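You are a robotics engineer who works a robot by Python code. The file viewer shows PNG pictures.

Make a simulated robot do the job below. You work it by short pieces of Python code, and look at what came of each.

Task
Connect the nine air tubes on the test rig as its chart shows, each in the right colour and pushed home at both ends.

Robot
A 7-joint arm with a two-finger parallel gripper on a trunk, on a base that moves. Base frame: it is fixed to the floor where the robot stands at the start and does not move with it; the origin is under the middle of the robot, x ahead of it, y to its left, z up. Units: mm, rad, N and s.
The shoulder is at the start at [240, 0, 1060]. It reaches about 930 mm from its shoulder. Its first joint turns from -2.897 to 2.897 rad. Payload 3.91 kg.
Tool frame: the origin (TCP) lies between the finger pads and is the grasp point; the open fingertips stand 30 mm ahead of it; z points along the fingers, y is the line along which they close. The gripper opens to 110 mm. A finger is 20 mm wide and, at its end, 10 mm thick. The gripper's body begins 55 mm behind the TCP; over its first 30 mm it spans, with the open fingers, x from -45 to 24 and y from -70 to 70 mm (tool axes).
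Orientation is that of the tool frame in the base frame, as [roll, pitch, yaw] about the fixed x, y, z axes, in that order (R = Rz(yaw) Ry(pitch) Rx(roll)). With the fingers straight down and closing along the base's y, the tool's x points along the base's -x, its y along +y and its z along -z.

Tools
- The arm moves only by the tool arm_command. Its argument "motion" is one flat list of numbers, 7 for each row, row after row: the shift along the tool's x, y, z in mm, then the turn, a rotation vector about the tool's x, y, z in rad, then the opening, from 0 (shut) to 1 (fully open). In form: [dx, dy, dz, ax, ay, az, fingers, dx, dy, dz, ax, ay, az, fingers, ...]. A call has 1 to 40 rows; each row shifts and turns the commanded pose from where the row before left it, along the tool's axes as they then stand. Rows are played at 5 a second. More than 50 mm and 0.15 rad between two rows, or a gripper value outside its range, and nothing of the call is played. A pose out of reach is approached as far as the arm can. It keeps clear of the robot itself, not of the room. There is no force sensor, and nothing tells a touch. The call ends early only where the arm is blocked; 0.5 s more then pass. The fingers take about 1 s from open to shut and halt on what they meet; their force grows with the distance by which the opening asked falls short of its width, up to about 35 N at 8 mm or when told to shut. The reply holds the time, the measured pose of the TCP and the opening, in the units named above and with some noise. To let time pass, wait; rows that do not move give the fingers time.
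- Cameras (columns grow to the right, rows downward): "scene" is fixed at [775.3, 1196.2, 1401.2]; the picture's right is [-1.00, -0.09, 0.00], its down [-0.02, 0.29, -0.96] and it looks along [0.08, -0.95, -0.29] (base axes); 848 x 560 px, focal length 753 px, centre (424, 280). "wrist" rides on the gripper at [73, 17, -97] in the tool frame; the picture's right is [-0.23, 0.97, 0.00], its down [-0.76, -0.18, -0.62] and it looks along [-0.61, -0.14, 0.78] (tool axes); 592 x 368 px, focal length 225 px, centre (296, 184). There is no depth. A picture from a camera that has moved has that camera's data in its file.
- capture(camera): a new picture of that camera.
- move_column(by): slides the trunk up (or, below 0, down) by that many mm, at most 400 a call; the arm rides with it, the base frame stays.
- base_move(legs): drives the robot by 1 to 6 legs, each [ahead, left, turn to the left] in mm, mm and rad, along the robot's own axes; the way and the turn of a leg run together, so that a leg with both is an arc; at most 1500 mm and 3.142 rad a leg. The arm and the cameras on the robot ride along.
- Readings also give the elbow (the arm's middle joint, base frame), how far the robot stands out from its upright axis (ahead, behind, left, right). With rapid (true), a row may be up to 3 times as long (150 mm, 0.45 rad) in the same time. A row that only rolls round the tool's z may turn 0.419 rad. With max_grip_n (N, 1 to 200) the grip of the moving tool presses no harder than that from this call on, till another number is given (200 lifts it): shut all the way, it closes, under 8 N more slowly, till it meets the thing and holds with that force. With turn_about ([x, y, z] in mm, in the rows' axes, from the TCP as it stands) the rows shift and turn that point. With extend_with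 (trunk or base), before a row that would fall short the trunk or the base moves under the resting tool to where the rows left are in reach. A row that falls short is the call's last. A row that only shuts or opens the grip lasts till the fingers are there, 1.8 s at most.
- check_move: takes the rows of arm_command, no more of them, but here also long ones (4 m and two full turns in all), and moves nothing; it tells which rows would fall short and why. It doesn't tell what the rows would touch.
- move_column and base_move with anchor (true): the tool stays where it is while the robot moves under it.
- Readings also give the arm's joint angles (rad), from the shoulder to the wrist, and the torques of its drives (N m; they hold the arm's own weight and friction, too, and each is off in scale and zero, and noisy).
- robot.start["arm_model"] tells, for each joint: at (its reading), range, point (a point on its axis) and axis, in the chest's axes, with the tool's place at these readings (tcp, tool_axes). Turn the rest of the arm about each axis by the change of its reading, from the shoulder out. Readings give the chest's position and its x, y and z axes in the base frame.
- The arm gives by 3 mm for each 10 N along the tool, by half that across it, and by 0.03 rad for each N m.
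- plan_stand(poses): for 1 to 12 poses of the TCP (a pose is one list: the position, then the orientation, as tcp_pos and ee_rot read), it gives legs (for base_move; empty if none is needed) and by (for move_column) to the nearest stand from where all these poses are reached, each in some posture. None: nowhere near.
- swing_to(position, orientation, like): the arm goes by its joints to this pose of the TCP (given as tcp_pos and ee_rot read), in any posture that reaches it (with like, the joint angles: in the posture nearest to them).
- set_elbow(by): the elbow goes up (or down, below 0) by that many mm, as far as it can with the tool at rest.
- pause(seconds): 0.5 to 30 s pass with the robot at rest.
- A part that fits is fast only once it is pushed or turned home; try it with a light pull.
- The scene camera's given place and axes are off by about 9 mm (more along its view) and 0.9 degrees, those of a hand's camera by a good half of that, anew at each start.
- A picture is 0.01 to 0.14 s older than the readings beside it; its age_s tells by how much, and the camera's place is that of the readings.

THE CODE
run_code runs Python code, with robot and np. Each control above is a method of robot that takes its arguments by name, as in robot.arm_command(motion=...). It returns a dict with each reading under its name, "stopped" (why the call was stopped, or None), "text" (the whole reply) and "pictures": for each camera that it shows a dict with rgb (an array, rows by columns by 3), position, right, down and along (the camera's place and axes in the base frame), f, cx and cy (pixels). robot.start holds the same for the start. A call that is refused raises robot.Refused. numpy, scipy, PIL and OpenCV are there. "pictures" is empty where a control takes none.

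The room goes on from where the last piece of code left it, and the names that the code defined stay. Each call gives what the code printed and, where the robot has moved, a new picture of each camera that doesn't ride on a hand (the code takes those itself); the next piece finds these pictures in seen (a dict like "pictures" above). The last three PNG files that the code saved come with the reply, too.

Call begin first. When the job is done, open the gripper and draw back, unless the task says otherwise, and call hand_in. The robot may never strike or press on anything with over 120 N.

Request:
begin()

```text
The code runs in /workdir/runs/start0.
t: 0.0
tcp_pos: [537.8, 142.4, 1098.7]
ee_rot: [3.14, 0.0, -3.141]
opening: 109.8
joint angles: [0.675, 1.817, -0.976, 2.135, 2.124, -1.906, 1.63]
joint torques: [-0.34, 12.15, 7.82, -3.29, 0.17, 0.06, 0.02]
elbow: [527.6, -195.5, 1165.4]
trunk travel left (down, up): [-575.0, 107.0]
robot x, y, heading: [-5.4, 1.5, -0.001]
stands out: [611.0, 340.0, 340.0, 340.0]
chest position: [140.3, -0.4, 1059.5]
chest axes: [[1.0, 0.0, 0.0], [0.0, 1.0, 0.0], [0.0, 0.0, 1.0]]
at 0 s; pictures: scene
```

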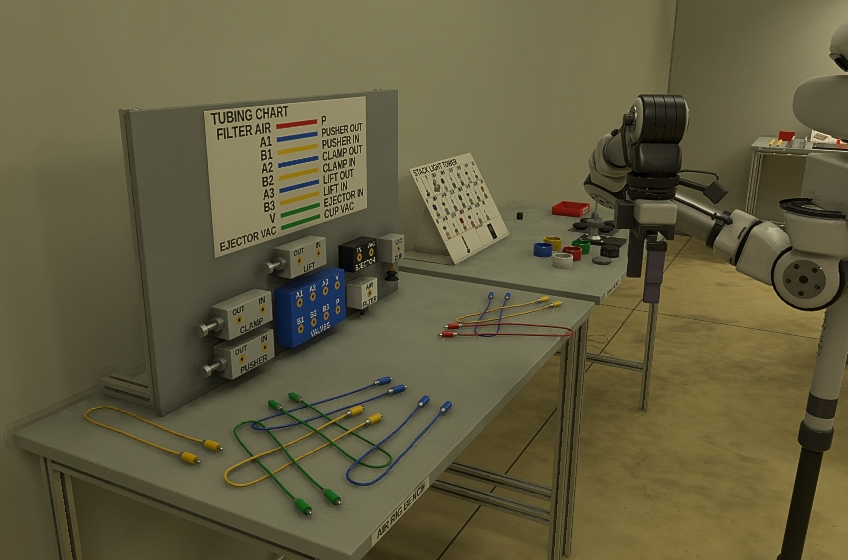

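```python
from PIL import Image
import cv2
print({k:v for k,v in robot.start.items() if k not in ('pictures',)})
r=robot.capture(camera='wrist')
print(r.keys())
p=r['pictures']['wrist']
print({k:v for k,v in p.items() if k!='rgb'})
Image.fromarray(p['rgb']).resize((1184,736),Image.LANCZOS).save('w.png')
s=robot.start['pictures']['scene']
print({k:v for k,v in s.items() if k!='rgb'})
Image.fromarray(s['rgb'][70:400,100:430]).resize((1320,1320),Image.LANCZOS).save('s1.png')
Image.fromarray(s['rgb'][260:540,60:620]).resize((1680,840),Image.LANCZOS).save('s2.png')
```

```text
{'stopped': None, 'text': 't: 0.0\ntcp_pos: [537.8, 142.4, 1098.7]\nee_rot: [3.14, 0.0, -3.141]\nopening: 109.8\njoint angles: [0.675, 1.817, -0.976, 2.135, 2.124, -1.906, 1.63]\njoint torques: [-0.34, 12.15, 7.82, -3.29, 0.17, 0.06, 0.02]\nelbow: [527.6, -195.5, 1165.4]\ntrunk travel left (down, up): [-575.0, 107.0]\nrobot x, y, heading: [-5.4, 1.5, -0.001]\nstands out: [611.0, 340.0, 340.0, 340.0]\nchest position: [140.3, -0.4, 1059.5]\nchest axes: [[1.0, 0.0, 0.0], [0.0, 1.0, 0.0], [0.0, 0.0, 1.0]]', 't': 0.0, 'tcp_pos': [537.8, 142.4, 1098.7], 'ee_rot': [3.14, 0.0, -3.141], 'opening': 109.8, 'joint angles': [0.675, 1.817, -0.976, 2.135, 2.124, -1.906, 1.63], 'joint torques': [-0.34, 12.15, 7.82, -3.29, 0.17, 0.06, 0.02], 'elbow': [527.6, -195.5, 1165.4], 'trunk travel left (down, up)': [-575.0, 107.0], 'robot x, y, heading': [-5.4, 1.5, -0.001], 'stands out': [611.0, 340.0, 340.0, 340.0], 'chest position': [140.3, -0.4, 1059.5], 'chest axes': [[1.0, 0.0, 0.0], [0.0, 1.0, 0.0], [0.0, 0.0, 1.0]], 'arm_model': {'at': [0.67614, 1.81759, -0.97581, 2.13384, 2.12459, -1.90555, 1.63031], 'range': [[-2.86234, 2.86234], [-1.15192, 2.16421], [-2.56563, 2.56563], [0.03491, 2.56563], [-2.86234, 2.86234], [-2.00713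, 2.00713], [-3.00197, 3.00197]], 'point': [[100.0, 0.0, 100.0], [100.0, 0.0, 0.0], [181.7, -65.5, 26.4], [386.8, -192.7, 107.1], [410.7, -88.4, 162.6], [397.0, 142.4, 243.2], [397.0, 142.4, 173.2]], 'axis': [[0.0, 0.0, -1.0], [-0.6258, -0.78, 0.0], [0.7563, -0.6068, 0.2444], [-0.5086, -0.3105, 0.8031], [-0.0558, 0.9426, 0.3291], [0.9983, 0.059, 0.0002], [0.0002, 0.0006, -1.0]], 'slides': [False, False, False, False, False, False, False], 'tcp': [397.1, 142.5, 38.2], 'tool_axes': [[-1.0, 0.0005, -0.0002], [0.0005, 1.0, 0.0006], [0.0002, 0.0006, -1.0]]}}
dict_keys(['stopped', 'text', 'taken', 'pictures'])
{'position': array([ 463. ,  159.7, 1197.3]), 'right': array([2.283e-01, 9.736e-01, 7.000e-04]), 'down': array([ 0.7617, -0.1791,  0.6226]), 'along': array([ 0.6064, -0.1416, -0.7825]), 'f': 224.6, 'cx': 296.0, 'cy': 184.0, 'age_s': 0.051}
{'position': array([ 775.3, 1196.2, 1401.2]), 'right': array([-0.9963, -0.0859,  0.    ]), 'down': array([-0.0248,  0.2872, -0.9576]), 'along': array([ 0.0823, -0.954 , -0.2882]), 'f': 752.7, 'cx': 424.0, 'cy': 280.0, 'age_s': 0.06}
at 0 s; pictures: w.png, s1.png, s2.png
```

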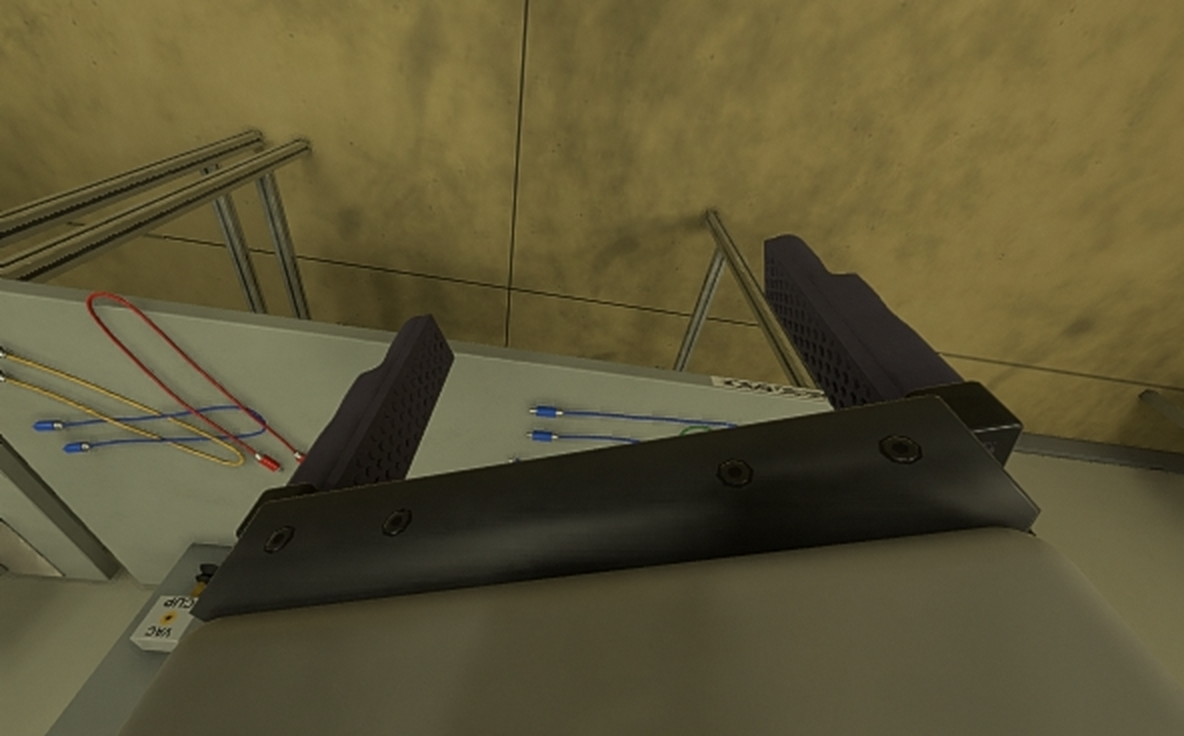

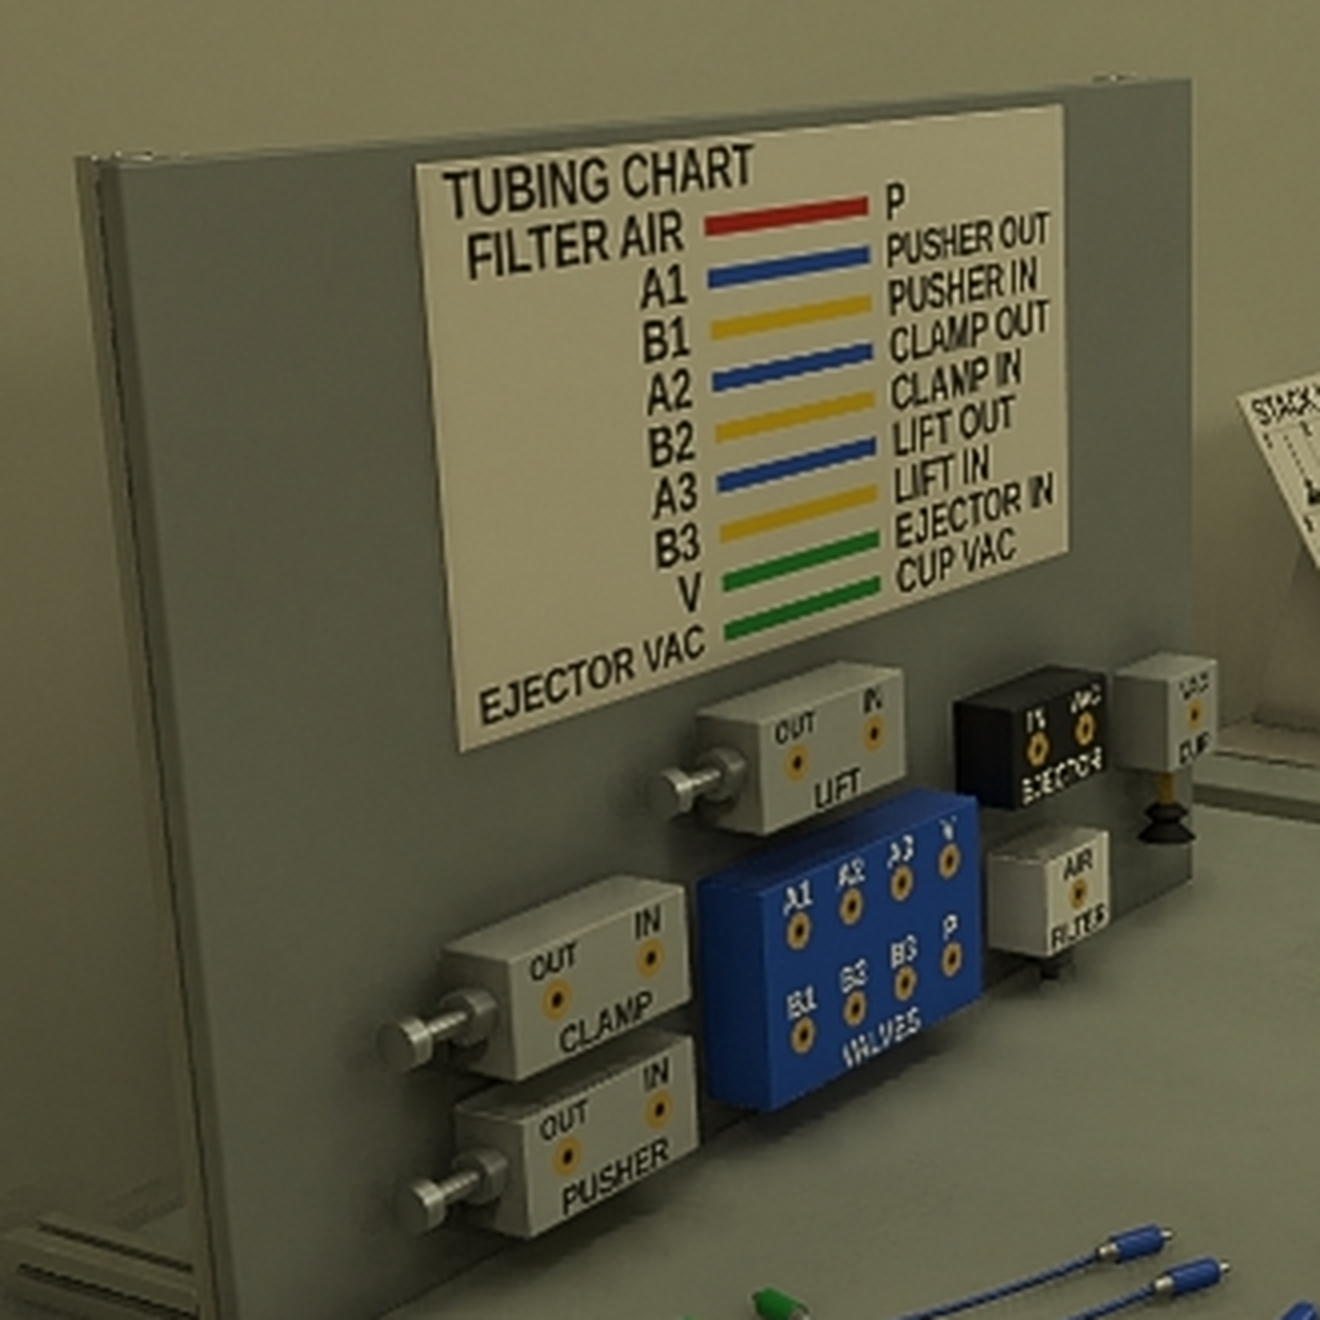

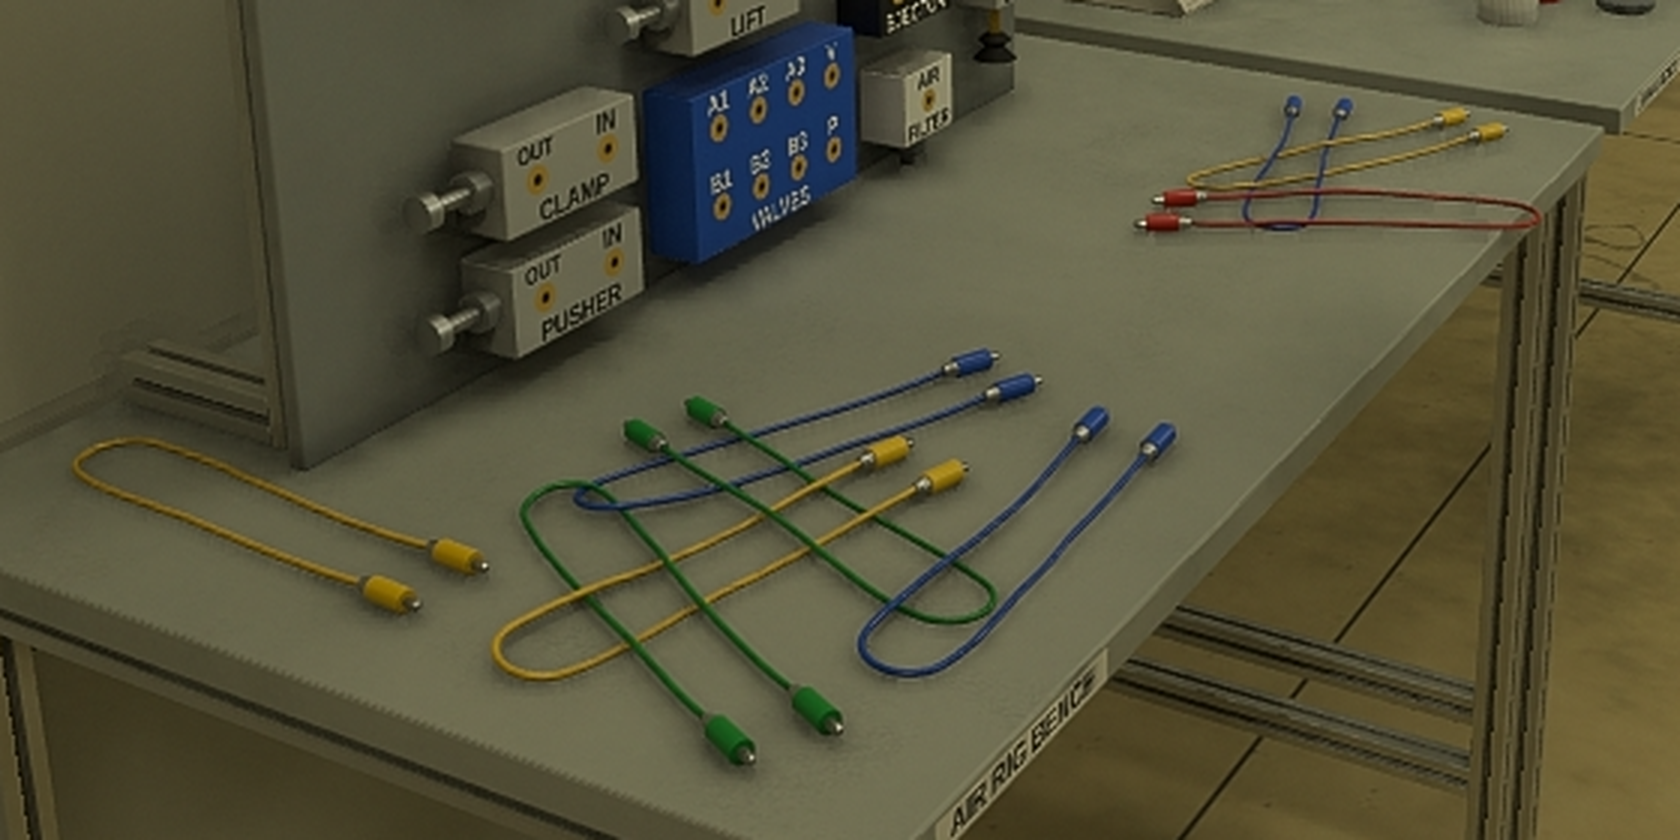

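```python
from scipy.spatial.transform import Rotation as Ro
def ray(c,u,v):
    d=np.array(c['along'])+np.array(c['right'])*(u-c['cx'])/c['f']+np.array(c['down'])*(v-c['cy'])/c['f']
    return np.array(c['position'],float), d/np.linalg.norm(d)
def tri(rs):
    A=np.zeros((3,3));b=np.zeros(3)
    for o,d in rs:
        M=np.eye(3)-np.outer(d,d);A+=M;b+=M@o
    x=np.linalg.solve(A,b)
    return x,[np.linalg.norm(np.cross(x-o,d)) for o,d in rs]
def proj(c,X):
    d=np.array(X,float)-c['position']
    z=d@c['along']
    return np.stack([c['cx']+c['f']*(d@c['right'])/z, c['cy']+c['f']*(d@c['down'])/z],-1)
def onz(c,u,v,z):
    o,d=ray(c,u,v);return o+d*(z-o[2])/d[2]
S=s;W=p
print(tri([ray(S,60+1293/3,260+105/3),ray(W,78/2,446/2)]))
print(tri([ray(S,60+1343/3,260+108/3),ray(W,45/2,426/2)]))
print(tri([ray(S,60+1160/3,260+222/3),ray(W,268/2,462/2)]))
print(tri([ray(S,60+1092/3,260+421/3),ray(W,543/2,436/2)]))
print(tri([ray(S,60+1160/3,260+438/3),ray(W,545/2,411/2)]))
print('cup',tri([ray(S,100+1193/4,70+714/4),ray(W,169/2,618/2)]))
```

```text
(array([ 755.58332389, -614.94671154,  805.32203905]), [np.float64(14.62736133347406), np.float64(14.627361333473976)])
(array([ 714.15189723, -619.29840405,  804.29550272]), [np.float64(12.803153434020004), np.float64(12.803153434019965)])
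(array([ 858.69395859, -417.17931452,  778.44733537]), [np.float64(8.02452168075985), np.float64(8.02452168075996)])
(array([872.03948188,  -2.43945049, 808.56174375]), [np.float64(11.494703937021809), np.float64(11.4947039370218)])
(array([830.9046328 ,  12.81222757, 807.40006838]), [np.float64(11.29017454514337), np.float64(11.290174545143305)])
cup (array([ 990.82874874, -589.30073441,  928.21054917]), [np.float64(12.820124732561915), np.float64(12.820124732561707)])
at 0 s; pictures: none, as the robot has not moved
```

```python
for n,(u,v) in dict(tc_far=(594,303),tc_near=(358,555),tc_backnear=(14,432),panel_near=(160,416),panel_far=(398,290),y1=(190,457),y2=(211,445),g1=(303,505),g2=(332,496),g3=(274,404),g4=(294,397),y3=(356,411),y4=(374,419),b1=(383,381),b2=(398,389),b3=(424,401),b4=(446,406),r1=(453,326),r2=(446,334),b5=(491,295),b6=(507,296),y5=(543,299),y6=(556,304)).items():
    print(n,onz(S,u,v,795).round())
```

```text
tc_far [ 501. -646.  795.]
tc_near [928. 397. 795.]
tc_backnear [1556.  127.  795.]
panel_near [1337.   50.  795.]
panel_far [1010. -712.  795.]
y1 [1231.  181.  795.]
y2 [1212.  141.  795.]
g1 [1023.  295.  795.]
g2 [987. 269. 795.]
g3 [1152.  -13.  795.]
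g4 [1123.  -45.  795.]
y3 [999.   2. 795.]
y4 [963.  29. 795.]
b1 [ 969. -129.  795.]
b2 [936. -95. 795.]
b3 [883. -48. 795.]
b4 [842. -32. 795.]
r1 [ 849. -447.  795.]
r2 [ 863. -393.  795.]
b5 [ 762. -690.  795.]
b6 [ 720. -685.  795.]
y5 [ 628. -667.  795.]
y6 [ 598. -629.  795.]
at 0 s; pictures: none, as the robot has not moved
```

```python
r=robot.base_move(legs=[[275,50,0],[0,0,-0.389]])
print(r['text'])
```

```text
t: 3.2
tcp_pos: [826.3, -19.5, 1097.2]
ee_rot: [3.14, 0.0, 2.757]
opening: 109.8
joint angles: [0.675, 1.817, -0.976, 2.135, 2.124, -1.906, 1.63]
joint torques: [-0.28, 11.96, 7.17, -3.47, 0.16, 0.04, 0.03]
elbow: [689.2, -328.8, 1166.6]
trunk travel left (down, up): [-575.0, 107.0]
robot x, y, heading: [275.2, 51.5, -0.391]
stands out: [611.0, 340.0, 340.0, 340.0]
chest position: [404.0, -2.8, 1060.8]
chest axes: [[0.9264, -0.3766, 0.0], [0.3766, 0.9264, -0.0002], [0.0001, 0.0002, 1.0]]
at 3 s; pictures: scene
```

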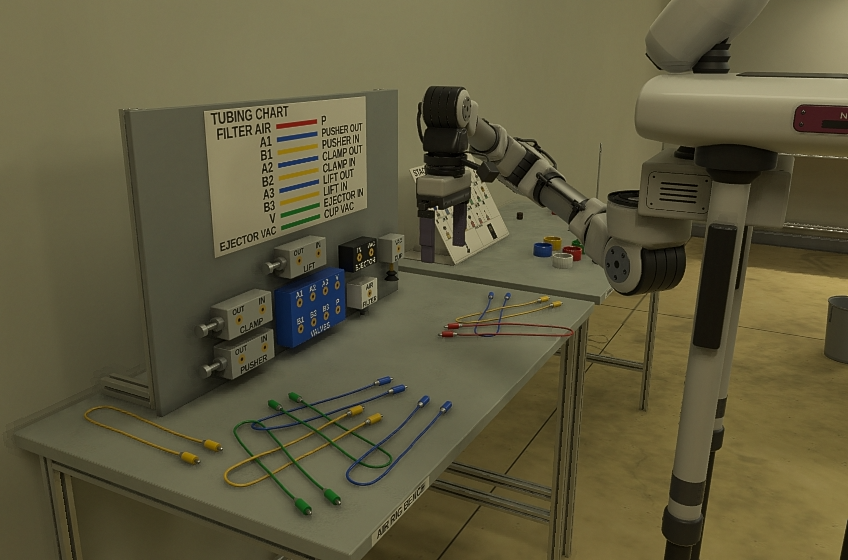

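```python
import time,pickle
YAW=-0.389
def Rz(a): return Ro.from_euler('z',a).as_matrix()
RT=Rz(YAW)
def T2B(p): return RT@np.array(p,float)
def B2T(p): return np.array(p,float)@RT
def Rtool(az,tilt,mode='B'):
    # az: heading of the pointing direction in the table frame (deg); tilt from vertical (deg)
    a=np.radians(az)+YAW;t=np.radians(tilt)
    d=np.array([np.cos(a),np.sin(a),0]);ez=np.array([0,0,1.])
    z=np.sin(t)*d-np.cos(t)*ez
    x=np.cos(t)*d+np.sin(t)*ez
    if mode=='B':x=-x
    return np.column_stack([x,np.cross(z,x),z])
ST={}
def upd(r):
    if 'tcp_pos' in r:
        ST['p']=np.array(r['tcp_pos']);ST['R']=Ro.from_euler('xyz',r['ee_rot']).as_matrix();ST['r']=r
    if r.get('stopped'): print('STOPPED:',r['stopped'])
    return r
upd(r);ST['g']=1.0
def rows_to(p0,R0,p1,R1,g,step=40,astep=0.13,n=None):
    rv=Ro.from_matrix(R0.T@R1).as_rotvec()
    if n is None: n=int(max(1,np.ceil(np.linalg.norm(p1-p0)/step),np.ceil(np.linalg.norm(rv)/astep)))
    rows=[];R=R0.copy();dR=Ro.from_rotvec(rv/n).as_matrix()
    for i in range(n):
        rows.append(list(R.T@(p1-p0)/n)+list(rv/n)+[g]);R=R@dR
    return rows
def flat(rows): return [float(x) for r in rows for x in r]
def show(name,c,scale=2,crop=None):
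    a=c['rgb']
    if crop: a=a[crop[1]:crop[3],crop[0]:crop[2]]
    Image.fromarray(a).resize((int(a.shape[1]*scale),int(a.shape[0]*scale)),Image.LANCZOS).save(name)
p1=T2B([900,150,1000]);R1=Rtool(0,35)
rows=rows_to(ST['p'],ST['R'],p1,R1,1.0)
c=robot.check_move(motion=flat(rows));print(c)
r=upd(robot.arm_command(motion=flat(rows)));print(r['text']);print(r.keys(),r['pictures'].keys())
print(B2T(ST['p']),Ro.from_matrix(R1.T@ST['R']).as_rotvec())
c=robot.capture(camera='wrist');print(c['text'],c['taken'])
show('w.png',c['pictures']['wrist'])
```

```text
{'stopped': None, 'text': 'every row is in reach', 'every row is in reach': '', 'pictures': {}}
t: 5.0
tcp_pos: [888.6, -203.0, 1002.5]
ee_rot: [-3.137, 0.613, 2.751]
opening: 109.8
joint angles: [1.206, 1.623, -1.227, 2.407, 1.288, -1.543, 1.194]
joint torques: [0.47, 12.36, 7.88, -1.84, -0.48, 0.19, -0.03]
elbow: [521.3, -400.7, 1095.0]
joints allow a turn about the tool's z of: [1.92, -4.189]
trunk travel left (down, up): [-575.0, 107.0]
robot x, y, heading: [275.1, 51.4, -0.391]
stands out: [690.0, 340.0, 340.0, 387.0]
chest position: [404.0, -3.5, 1061.1]
chest axes: [[0.9262, -0.377, 0.0001], [0.377, 0.9262, -0.0001], [-0.0001, 0.0002, 1.0]]
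dict_keys(['stopped', 'text', 't', 'tcp_pos', 'ee_rot', 'opening', 'joint angles', 'joint torques', 'elbow', "joints allow a turn about the tool's z of", 'trunk travel left (down, up)', 'robot x, y, heading', 'stands out', 'chest position', 'chest axes', 'pictures']) dict_keys([])
[ 899.20206819  149.1797592  1002.5       ] [ 0.00550755 -0.00213176  0.00130855]
taken
at 5 s; pictures: scene, w.png
```

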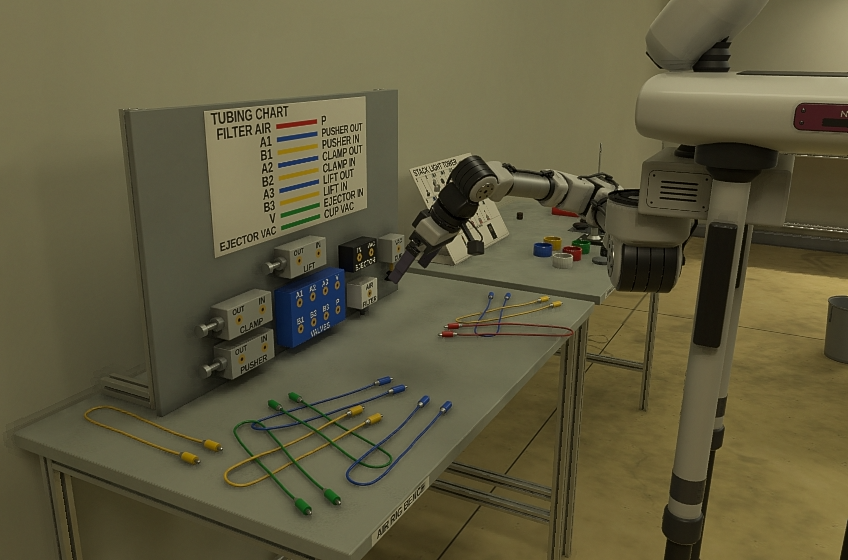

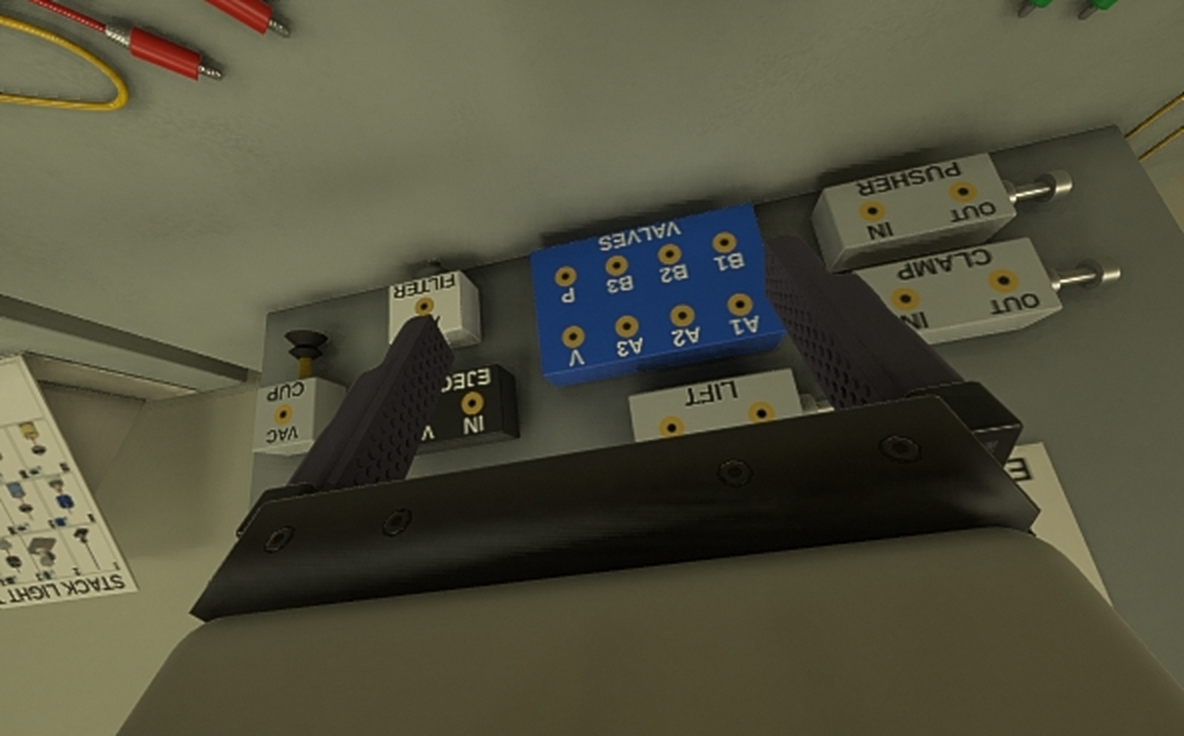

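```python
for i in range(6):
    c=robot.capture(camera='wrist')['pictures']['wrist'];print(c['position'],c['along'],c['right'])
for i in range(6):
    r=robot.pause(seconds=0.5);print(r['tcp_pos'],r['ee_rot'],r['joint angles'],r['chest position'],r['robot x, y, heading'],r['opening'])
    c=robot.capture(camera='wrist')['pictures']['wrist'];print('   ',c['position'],c['along'],c['right'])
```

```text
[ 787.9 -143.5 1041.3] [ 0.8209 -0.4922 -0.2896] [0.5432 0.8297 0.1292]
[ 787.9 -143.5 1041.3] [ 0.8209 -0.4922 -0.2896] [0.5432 0.8297 0.1292]
[ 787.9 -143.5 1041.3] [ 0.8209 -0.4922 -0.2896] [0.5432 0.8297 0.1292]
[ 787.9 -143.5 1041.3] [ 0.8209 -0.4922 -0.2896] [0.5432 0.8297 0.1292]
[ 787.9 -143.5 1041.3] [ 0.8209 -0.4922 -0.2896] [0.5432 0.8297 0.1292]
[ 787.9 -143.5 1041.3] [ 0.8209 -0.4922 -0.2896] [0.5432 0.8297 0.1292]
[888.7, -202.9, 1002.3] [-3.137, 0.613, 2.749] [1.204, 1.623, -1.229, 2.407, 1.288, -1.543, 1.196] [404.1, -3.7, 1061.0] [275.1, 51.4, -0.393] 109.8
    [ 788.  -143.3 1041.3] [ 0.8201 -0.4931 -0.2903] [0.5441 0.8291 0.1289]
[888.7, -202.9, 1002.4] [-3.138, 0.609, 2.751] [1.204, 1.623, -1.229, 2.405, 1.288, -1.543, 1.196] [404.1, -3.7, 1061.1] [275.1, 51.4, -0.393] 109.8
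    [ 788.  -143.3 1041.3] [ 0.82   -0.4931 -0.2905] [0.5442 0.829  0.1289]
[888.7, -202.9, 1002.4] [-3.138, 0.609, 2.751] [1.204, 1.623, -1.229, 2.405, 1.288, -1.543, 1.196] [404.1, -3.7, 1061.1] [275.1, 51.4, -0.393] 109.8
    [ 788.  -143.3 1041.3] [ 0.82   -0.493  -0.2906] [0.5442 0.829  0.129 ]
[888.7, -202.9, 1002.4] [-3.138, 0.609, 2.751] [1.204, 1.623, -1.229, 2.405, 1.288, -1.543, 1.196] [404.1, -3.7, 1061.1] [275.1, 51.4, -0.393] 109.8
    [ 788.  -143.3 1041.3] [ 0.82   -0.493  -0.2906] [0.5442 0.829  0.129 ]
[888.7, -202.9, 1002.4] [-3.138, 0.609, 2.751] [1.204, 1.623, -1.229, 2.405, 1.288, -1.543, 1.196] [404.1, -3.7, 1061.1] [275.1, 51.4, -0.393] 109.8
    [ 788.  -143.3 1041.3] [ 0.82   -0.493  -0.2906] [0.5442 0.829  0.129 ]
[888.7, -202.9, 1002.4] [-3.138, 0.609, 2.751] [1.204, 1.623, -1.229, 2.405, 1.288, -1.543, 1.196] [404.1, -3.7, 1061.1] [275.1, 51.4, -0.393] 109.8
    [ 788.  -143.3 1041.3] [ 0.82   -0.493  -0.2906] [0.5442 0.829  0.129 ]
at 8 s; pictures: scene
```

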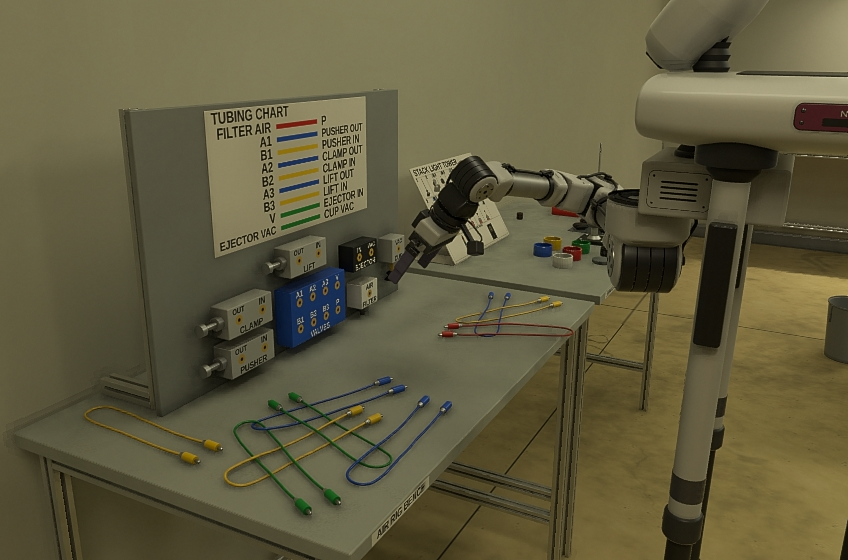

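```python
LOG=[]
def cap(tag=''):
    c=robot.capture(camera='wrist')['pictures']['wrist'];c=dict(c);c['tag']=tag;c['rd']={k:v for k,v in ST['r'].items() if k not in('pictures','text')}
    LOG.append(c);return c
def settle(s=0.5): return upd(robot.pause(seconds=s))
def go0(pT,R1,g=None,step=40,astep=0.13,chk=True):
    if g is not None: ST['g']=g
    rows=rows_to(ST['p'],ST['R'],T2B(pT),R1,ST['g'],step,astep)
    if chk:
        c=robot.check_move(motion=flat(rows))
        if 'every row is in reach' not in c['text']:
            print('NOT REACHABLE',c['text']);return None
    return upd(robot.arm_command(motion=flat(rows)))
CAL=[]
poses=[([1000,150,980],0,35),([1040,150,930],0,45),([1040,300,930],0,45),([1000,330,990],-20,35),([1040,230,900],15,45),([1040,30,930],0,45),([1000,-40,990],15,35),([1040,-60,950],-10,50),([1030,100,1000],-20,50),([1050,150,900],0,30)]
for pT,az,t in poses:
    r=go0(pT,Rtool(az,t))
    if r is None: continue
    settle();c=cap('cal');CAL.append(c)
    print(B2T(ST['p']).round(1),Ro.from_matrix(Rtool(az,t).T@ST['R']).as_rotvec().round(4),r['joint angles'],r['chest position'])
im=np.vstack([np.hstack([CAL[i*3+j]['rgb'] if i*3+j<len(CAL) else np.zeros((368,592,3),np.uint8) for j in range(3)]) for i in range(4)])
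Image.fromarray(im).save('w.png')
```

```text
[999.2 148.1 977.2] [-0.0014  0.0039  0.0046] [1.058, 1.611, -1.347, 2.112, 1.187, -1.442, 1.065] [404.2, -3.0, 1056.6]
[1040.   151.3  930.5] [-0.0002 -0.0016 -0.0038] [1.045, 1.534, -1.48, 2.096, 0.888, -1.286, 1.117] [404.0, -3.3, 1050.3]
[1040.5  299.8  930.4] [-0.0038  0.0004  0.0018] [0.661, 1.566, -1.499, 2.004, 0.833, -1.459, 1.365] [404.1, -3.9, 1049.4]
[1000.5  330.   990.6] [ 0.0003 -0.0011  0.0012] [0.468, 1.686, -1.396, 1.888, 1.121, -1.805, 1.682] [403.9, -3.5, 1059.7]
[1040.4  229.   899.1] [ 0.0015 -0.0006  0.0031] [0.944, 1.522, -1.567, 2.079, 0.881, -1.119, 1.019] [404.3, -1.6, 1053.6]
[1042.6   31.6  930.3] [-0.0047  0.0054 -0.0074] [1.295, 1.583, -1.51, 2.033, 1.038, -1.063, 0.871] [403.9, -3.0, 1050.6]
[997.2 -40.2 989.7] [ 0.0054 -0.0031  0.0069] [1.456, 1.653, -1.372, 1.906, 1.578, -1.131, 0.237] [403.8, -3.7, 1057.4]
[1041.   -60.1  951.7] [-0.0038 -0.0043  0.0007] [1.422, 1.607, -1.503, 1.99, 0.97, -1.005, 0.93] [405.0, -3.0, 1048.0]
[1030.5   98.9  999.3] [-0.0026  0.0007 -0.0035] [1.068, 1.714, -1.442, 2.119, 0.899, -1.473, 1.438] [403.9, -3.5, 1056.9]
[1050.   151.7  901.8] [ 0.0049  0.0016 -0.003 ] [0.955, 1.595, -1.538, 1.915, 1.164, -1.309, 1.018] [403.2, -3.2, 1058.6]
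at 27 s; pictures: scene, w.png
```

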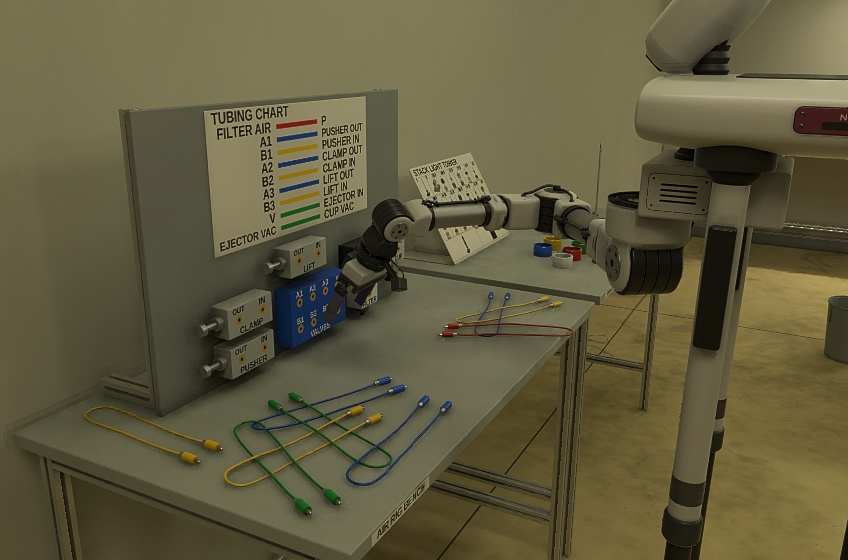

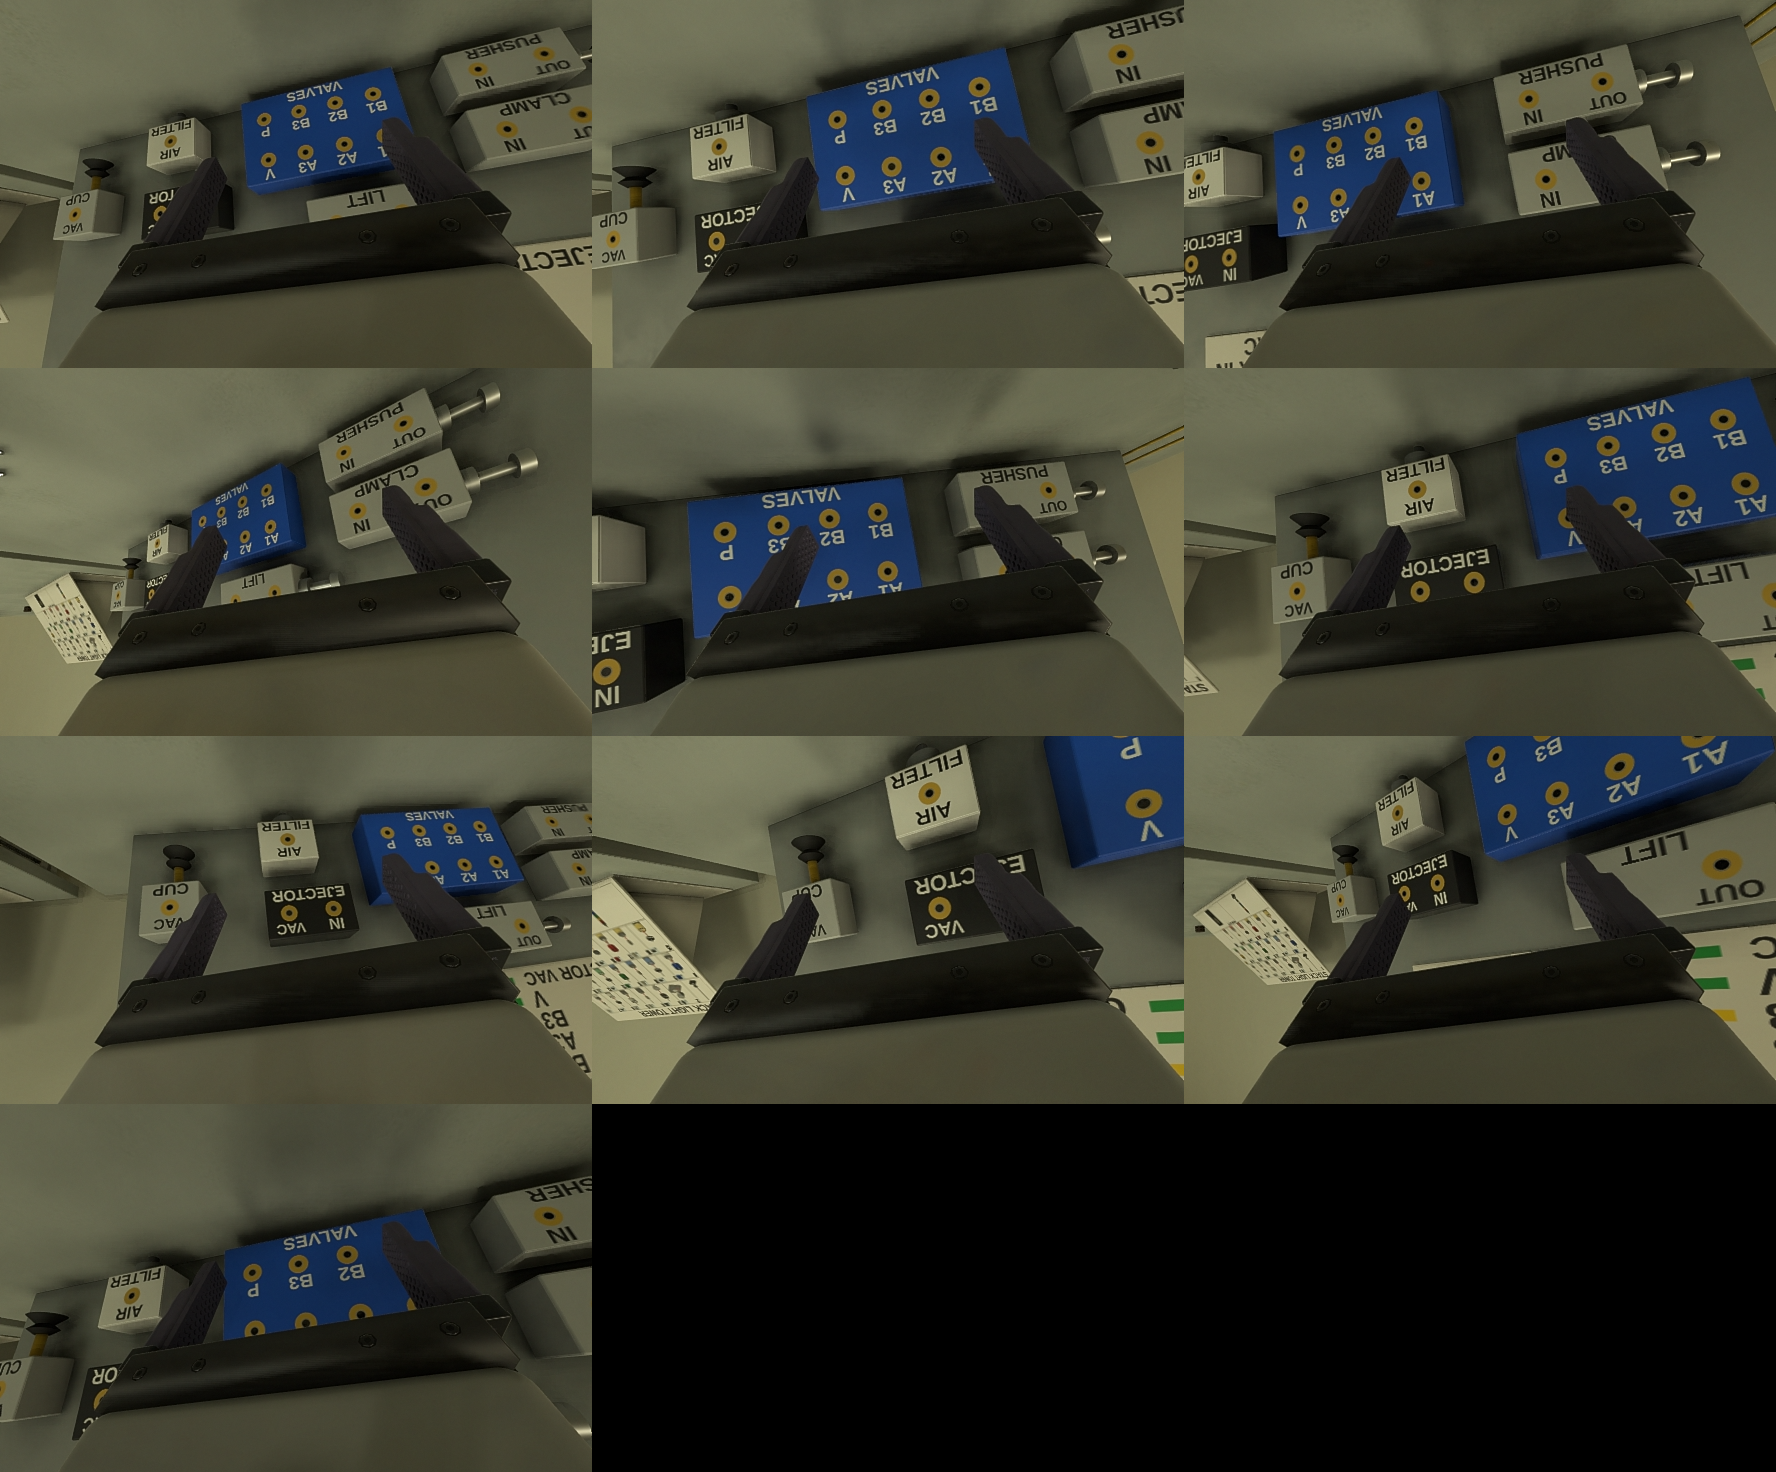

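```python
from scipy import ndimage as ndi
from scipy.optimize import least_squares
def find_rings(rgb):
    hsv=cv2.cvtColor(rgb,cv2.COLOR_RGB2HSV).astype(int)
    m=(hsv[...,0]>=14)&(hsv[...,0]<=28)&(hsv[...,1]>140)&(hsv[...,2]>45)
    lab,n=ndi.label(m,np.ones((3,3)));out=[]
    g=rgb[...,0].astype(float)
    for i,sl in enumerate(ndi.find_objects(lab)):
        mm=lab==i+1
        if mm.sum()<15:continue
        f=ndi.binary_fill_holes(mm);h=f&~mm
        if h.sum()<1 :
            # dark centre may be tinted
            pass
        ys,xs=np.nonzero(f);cy,cx=ys.mean(),xs.mean()
        cov=np.cov(np.stack([xs,ys]));ev=np.linalg.eigvalsh(cov)
        if ev[0]<1 or abs(f.sum()/(4*np.pi*np.sqrt(ev[0]*ev[1]))-1)>0.08: continue
        yy,xx=np.mgrid[:rgb.shape[0],:rgb.shape[1]]
        ci=np.linalg.inv(cov)
        for it in range(3):
            q=np.sqrt(ci[0,0]*(xx-cx)**2+2*ci[0,1]*(xx-cx)*(yy-cy)+ci[1,1]*(yy-cy)**2)/2
            lev=np.median(g[(q>0.55)&(q<0.8)])
            w=np.clip(lev*0.9-g,0,None)*(q<0.62)
            if w.sum()==0:break
            cx,cy=(w*xx).sum()/w.sum(),(w*yy).sum()/w.sum()
        if w.max()<0.35*lev: continue
        if np.hypot(cx-xs.mean(),cy-ys.mean())>1.0: continue
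        out.append((cx+0.5,cy+0.5,2*np.sqrt(ev[1])))
    return np.array(out)
for c in CAL:
    c['rings']=find_rings(c['rgb']);print(len(c['rings']))
print(CAL[0]['rings'].round(1));print(CAL[2]['rings'].round(1))
for n,a,b in [('P',(264,119),(1297-1184,154)),('B1',(373,93),(1414-1184,125)),('PUIN',(478,69),(1528-1184,99)),('V',(268,160),(1300-1184,205))]:
    x,e=tri([ray(CAL[0],*a),ray(CAL[2],*b)]);print(n,B2T(x).round(1),e)
```

```text
13
12
13
9
9
10
14
3
7
5
[[544.5  53.7  10.2]
 [478.3  69.2   9.2]
 [373.1  93.8   7.1]
 [335.1 102.7   7. ]
 [298.8 111.3   6.5]
 [582.  114.4  11.6]
 [264.1 119.4   6.2]
 [507.4 129.1  10.7]
 [170.4 141.3   6.7]
 [344.5 144.1   7.4]
 [305.5 152.2   6.9]
 [268.4 159.9   6.8]
 [ 74.9 214.5   7.3]]
[[418.6  81.6  10.8]
 [345.   99.   10.2]
 [229.8 126.1   8.2]
 [188.8 135.8   8. ]
 [149.9 145.    7.6]
 [112.8 153.6   7.4]
 [ 14.2 176.9   7.7]
 [362.1 179.3  10.6]
 [237.3 181.1   8.4]
 [154.4 197.7   8.1]
 [116.1 205.3   7.9]
 [ 45.  257.7   9.7]
 [  6.8 264.2   9.6]]
P [1115.8  103.9  856. ] [np.float64(1.1788093582972063), np.float64(1.1788093582970416)]
B1 [1116.5  235.4  854.4] [np.float64(0.7288214596412979), np.float64(0.7288214596412352)]
PUIN [1114.2  344.6  856.5] [np.float64(0.4326826100393045), np.float64(0.43268261003917463)]
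V [1117.  103.  910.] [np.float64(0.6655668140181031), np.float64(0.6655668140177176)]
at 27 s; pictures: none, as the robot has not moved
```

```python
def onU(c,u,v,U):
    o,d=ray(c,u,v);o=B2T(o);d=B2T(d);return o+d*(U-o[0])/d[0]
allp=[]
for i,c in enumerate(CAL):
    for (u,v,rr) in c['rings']: allp.append((i,u,v,*onU(c,u,v,1116)))
allp=np.array(allp)
cl=[];idx=[]
for a in allp:
    for k,q in enumerate(cl):
        if np.linalg.norm(q-a[3:])<18: idx.append(k);break
    else: cl.append(a[3:]);idx.append(len(cl)-1)
idx=np.array(idx)
for k,q in enumerate(cl): print(k,q.round(),(idx==k).sum())
# nominal camera in the tool frame
pcs=[];Rs=[]
for c in CAL:
    Rt=Ro.from_euler('xyz',c['rd']['ee_rot']).as_matrix();Rc=np.column_stack([c['right'],c['down'],c['along']])
    pcs.append(Rt.T@(c['position']-c['rd']['tcp_pos']));Rs.append(Rt.T@Rc)
print(np.round(pcs,2));Rm=Ro.from_matrix(Rs).mean();print(Rm.as_matrix());print((Rm.inv()*Ro.from_matrix(Rs)).as_rotvec().round(4))
```

```text
0 [1116.  409.  855.] 4
1 [1116.  346.  855.] 6
2 [1116.  235.  855.] 7
3 [1116.  191.  855.] 8
4 [1116.  147.  855.] 8
5 [1116.  410.  929.] 2
6 [1116.  103.  855.] 8
7 [1116.  347.  929.] 5
8 [1116.  -26.  855.] 8
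9 [1116.  191.  910.] 7
10 [1116.  147.  910.] 5
11 [1116.  103.  910.] 6
12 [1116. -162.  930.] 4
13 [1116.  -37.  950.] 5
14 [1116.  236.  911.] 5
15 [1116.   15.  951.] 5
16 [1116.  235.  994.] 2
[[  71.56   18.18  -99.53]
 [  72.57   16.99  -97.94]
 [  72.23   18.3   -98.09]
 [  72.97   16.65  -98.61]
 [  71.38   19.12 -100.02]
 [  72.19   19.27 -100.02]
 [  72.19   16.99  -98.  ]
 [  71.66   17.24  -97.65]
 [  72.22   18.58  -99.81]
 [  73.56   18.15  -96.19]]
[[-2.26984249e-01 -7.61843443e-01 -6.06689970e-01]
 [ 9.73898427e-01 -1.77601966e-01 -1.41348488e-01]
 [-6.39124570e-05 -6.22938288e-01  7.82270980e-01]]
[[ 0.0016  0.0008  0.0003]
 [ 0.0001  0.0012 -0.0026]
 [ 0.0021 -0.0024 -0.0006]
 [-0.0016 -0.0014  0.0014]
 [-0.0006  0.0001 -0.001 ]
 [-0.002   0.0017  0.0004]
 [-0.001   0.002   0.0012]
 [ 0.0014  0.0022  0.0019]
 [ 0.0007 -0.0021 -0.0016]
 [-0.0007 -0.0021  0.0006]]
at 27 s; pictures: none, as the robot has not moved
```

```python
names0=['PU_OUT','PU_IN','B1','B2','B3','CL_OUT','P','CL_IN','FILTER','A2','A3','V','CUP','EJ_VAC','A1','EJ_IN','LI_OUT']
def camR(c):
    M=np.column_stack([c['right'],c['down'],c['along']]);u,_,vt=np.linalg.svd(M);return u@vt
def res(x,free_intr=True,perpose=False):
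    dt=x[:3];dR=Ro.from_rotvec(x[3:6]).as_matrix();f=224.6+x[6];k1=x[7];P=x[10:10+3*len(cl)].reshape(-1,3)@RT.T
    out=[]
    for i,c in enumerate(CAL):
        m=allp[:,0]==i;Rc=camR(c);pc=c['position']+Rc@dt;Rc=Rc@dR
        if perpose:
            e=x[10+3*len(cl)+6*i:][:6];pc=pc+e[:3];Rc=Rc@Ro.from_rotvec(e[3:]).as_matrix();out.append(e[:3]/1.0*0.1);out.append(e[3:]/0.002*0.1)
        q=(P[idx[m]]-pc)@Rc;n=q[:,:2]/q[:,2:];n=n*(1+k1*(n**2).sum(1,keepdims=True))
        out.append((n*f+[296+x[8],184+x[9]]-allp[m,1:3]).ravel())
    out.append(x[6:10]*(np.array([1e-3,1e-3,1e-3,1e-3]) if free_intr else 1e3))
    return np.concatenate(out)
x0=np.r_[np.zeros(10),np.ravel(cl)]
for fi in (False,True):
    s_=least_squares(res,x0,args=(fi,),x_scale='jac');print(fi,s_.x[:10].round(4),np.sqrt(np.mean(s_.fun**2)),np.abs(s_.fun).max())
    print(s_.x[10:].reshape(-1,3).round(1))
s2=least_squares(res,np.r_[x0,np.zeros(6*len(CAL))],args=(True,True),x_scale='jac');print(s2.x[:10].round(4),np.sqrt(np.mean(s2.fun**2)))
print(s2.x[10+3*len(cl):].reshape(-1,6).round(4))
```

```text
False [ 3.8270e-01 -3.3780e-01 -7.0242e+00  4.0000e-03 -1.0600e-02  4.6000e-03
  0.0000e+00  4.0000e-04  0.0000e+00  0.0000e+00] 0.5768536766782595 1.7775239211227927
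[[1112.   409.1  855.7]
 [1112.5  345.8  854. ]
 [1110.2  234.   854.9]
 [1109.4  190.1  855. ]
 [1108.8  146.3  855. ]
 [1111.5  409.1  930.4]
 [1108.1  102.4  855.1]
 [1112.2  346.   929. ]
 [1106.6  -26.7  854.8]
 [1109.2  190.1  910. ]
 [1109.5  146.2  909.3]
 [1109.1  101.8  909.8]
 [1104.8 -162.   929.8]
 [1106.3  -36.6  949.7]
 [1110.1  234.2  910.2]
 [1106.6   13.8  950.4]
 [1110.2  230.1  994.6]]
True [ 7.9640e-01 -3.6980e-01 -7.4047e+00  3.0000e-03 -9.8000e-03  4.7000e-03
  1.3020e-01  1.6000e-03  4.1130e-01  2.3790e-01] 0.5726420272924849 1.8158660302240435
[[1112.1  409.3  855.6]
 [1112.6  346.1  853.9]
 [1110.2  234.2  854.9]
 [1109.4  190.3  854.9]
 [1108.8  146.5  855. ]
 [1111.7  409.4  930.4]
 [1108.1  102.6  855.1]
 [1112.3  346.4  929. ]
 [1106.9  -26.6  854.7]
 [1109.1  190.4  910. ]
 [1109.4  146.4  909.3]
 [1109.1  102.1  909.8]
 [1105.2 -162.1  929.7]
 [1106.5  -36.5  949.7]
 [1110.   234.4  910.2]
 [1106.8   14.   950.4]
 [1110.2  230.5  994.6]]
[-1.0809e+00  2.8120e-01 -7.5783e+00  4.1000e-03 -1.1300e-02  6.0000e-03
  1.2970e-01  2.0000e-04 -2.4920e-01  2.9900e-02] 0.02351380071993349
[[ 3.3940e-01 -3.4250e-01 -5.9360e-01 -3.0000e-04 -9.0000e-04  1.0000e-04]
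 [ 5.2270e-01  5.1460e-01  1.2037e+00 -1.0000e-03 -1.1000e-03  1.9000e-03]
 [-3.6100e-02 -3.3710e-01  3.7190e-01 -5.0000e-04  1.1000e-03  2.0000e-04]
 [ 4.7930e-01  2.6770e-01  3.3000e-02 -5.0000e-04  2.0000e-04 -9.0000e-04]
 [-7.0700e-02 -0.0000e+00 -1.1066e+00  8.0000e-04  3.0000e-04  5.0000e-04]
 [-2.1000e-01 -4.6050e-01 -4.2030e-01  1.0000e-03 -6.0000e-04  6.0000e-04]
 [ 2.1070e-01  8.1500e-02 -9.8600e-02  4.0000e-04  5.0000e-04 -1.9000e-03]
 [-5.8120e-01  3.5440e-01 -3.2600e-02  1.0000e-04  3.0000e-04 -4.0000e-04]
 [-1.3740e-01 -5.6880e-01 -3.0000e-04  2.0000e-04  3.0000e-04  7.0000e-04]
 [-5.1660e-01  4.9070e-01  6.4340e-01 -3.0000e-04 -1.0000e-04 -8.0000e-04]]
at 27 s; pictures: none, as the robot has not moved
```

```python
P=s2.x[10:10+3*len(cl)].reshape(-1,3)
A=np.c_[np.ones(len(P)),P[:,1],P[:,2]-900];co=np.linalg.lstsq(A,P[:,0],rcond=None)[0];print(co)
for n,q,e in zip(names0,P,P[:,0]-A@co):print(n,q.round(2),round(e,2))
HE=dict(dt=s2.x[:3].copy(),dr=s2.x[3:6].copy())
SUR=[]
for pT,az,t in [([960,150,1000],0,10),([930,350,1000],0,-15),([900,480,1000],0,-15),([880,300,950],0,-30),([880,-100,1000],0,-15),([860,-250,1000],0,-15)]:
    r=go0(pT,Rtool(az,t))
    if r is None: continue
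    settle();c=cap('sur');SUR.append(c)
    print(B2T(ST['p']).round(1),r['joint angles'],r['elbow'])
def mosaic(cs,nc=3,name='w.png',scale=1):
    ims=[c['rgb'] if isinstance(c,dict) else c for c in cs]
    while len(ims)%nc: ims.append(np.zeros_like(ims[0]))
    im=np.vstack([np.hstack(ims[i:i+nc]) for i in range(0,len(ims),nc)])
    Image.fromarray(im).resize((int(im.shape[1]*scale),int(im.shape[0]*scale)),Image.LANCZOS).save(name)
mosaic(SUR,2,scale=1.5)
```

```text
[ 1.10631470e+03  1.67073888e-02 -1.27501696e-03]
PU_OUT [1113.24  408.52  855.28] 0.05
PU_IN [1112.15  344.65  855.27] 0.02
B1 [1110.24  232.76  855.25] -0.02
B2 [1109.49  188.82  855.22] -0.04
B3 [1108.88  144.87  855.2 ] 0.09
CL_OUT [1113.12  408.54  930.16] 0.02
P [1108.02  100.91  855.2 ] -0.04
CL_IN [1112.    344.63  930.17] -0.03
FILTER [1105.86  -27.96  855.18] -0.05
A2 [1109.41  188.82  910.16] -0.04
A3 [1108.75  144.86  910.17] 0.03
V [1108.    100.91  910.16] 0.01
CUP [1103.59 -162.95  930.11] 0.03
EJ_VAC [1105.64  -38.02  950.11] 0.02
A1 [1110.14  232.76  910.19] -0.05
EJ_IN [1106.45   11.96  950.1 ] 0.0
LI_OUT [1110.01  228.77  995.07] -0.01
[959.4 150.  998. ] [0.99, 1.749, -1.314, 1.922, 1.688, -1.642, 0.965] [596.7, -381.5, 1130.1]
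[928.9 348.5 999.8] [0.433, 1.827, -1.466, 1.55, 2.072, -1.785, 1.185] [760.5, -273.0, 1149.3]
[901.  479.1 999.9] [0.117, 1.824, -1.506, 1.393, 2.066, -1.744, 1.333] [819.8, -175.8, 1149.1]
[879.1 301.6 948.8] [0.569, 1.738, -1.545, 1.688, 2.218, -1.784, 1.182] [729.9, -312.1, 1123.9]
[ 881.8  -98.1 1003.3] [1.353, 1.895, -1.501, 1.639, 1.977, -1.873, 0.316] [475.2, -380.8, 1172.2]
[ 860.7 -251.   999.9] [1.431, 1.864, -1.566, 1.325, 1.831, -1.906, -0.101] [448.1, -384.7, 1159.4]
at 41 s; pictures: scene, w.png
```

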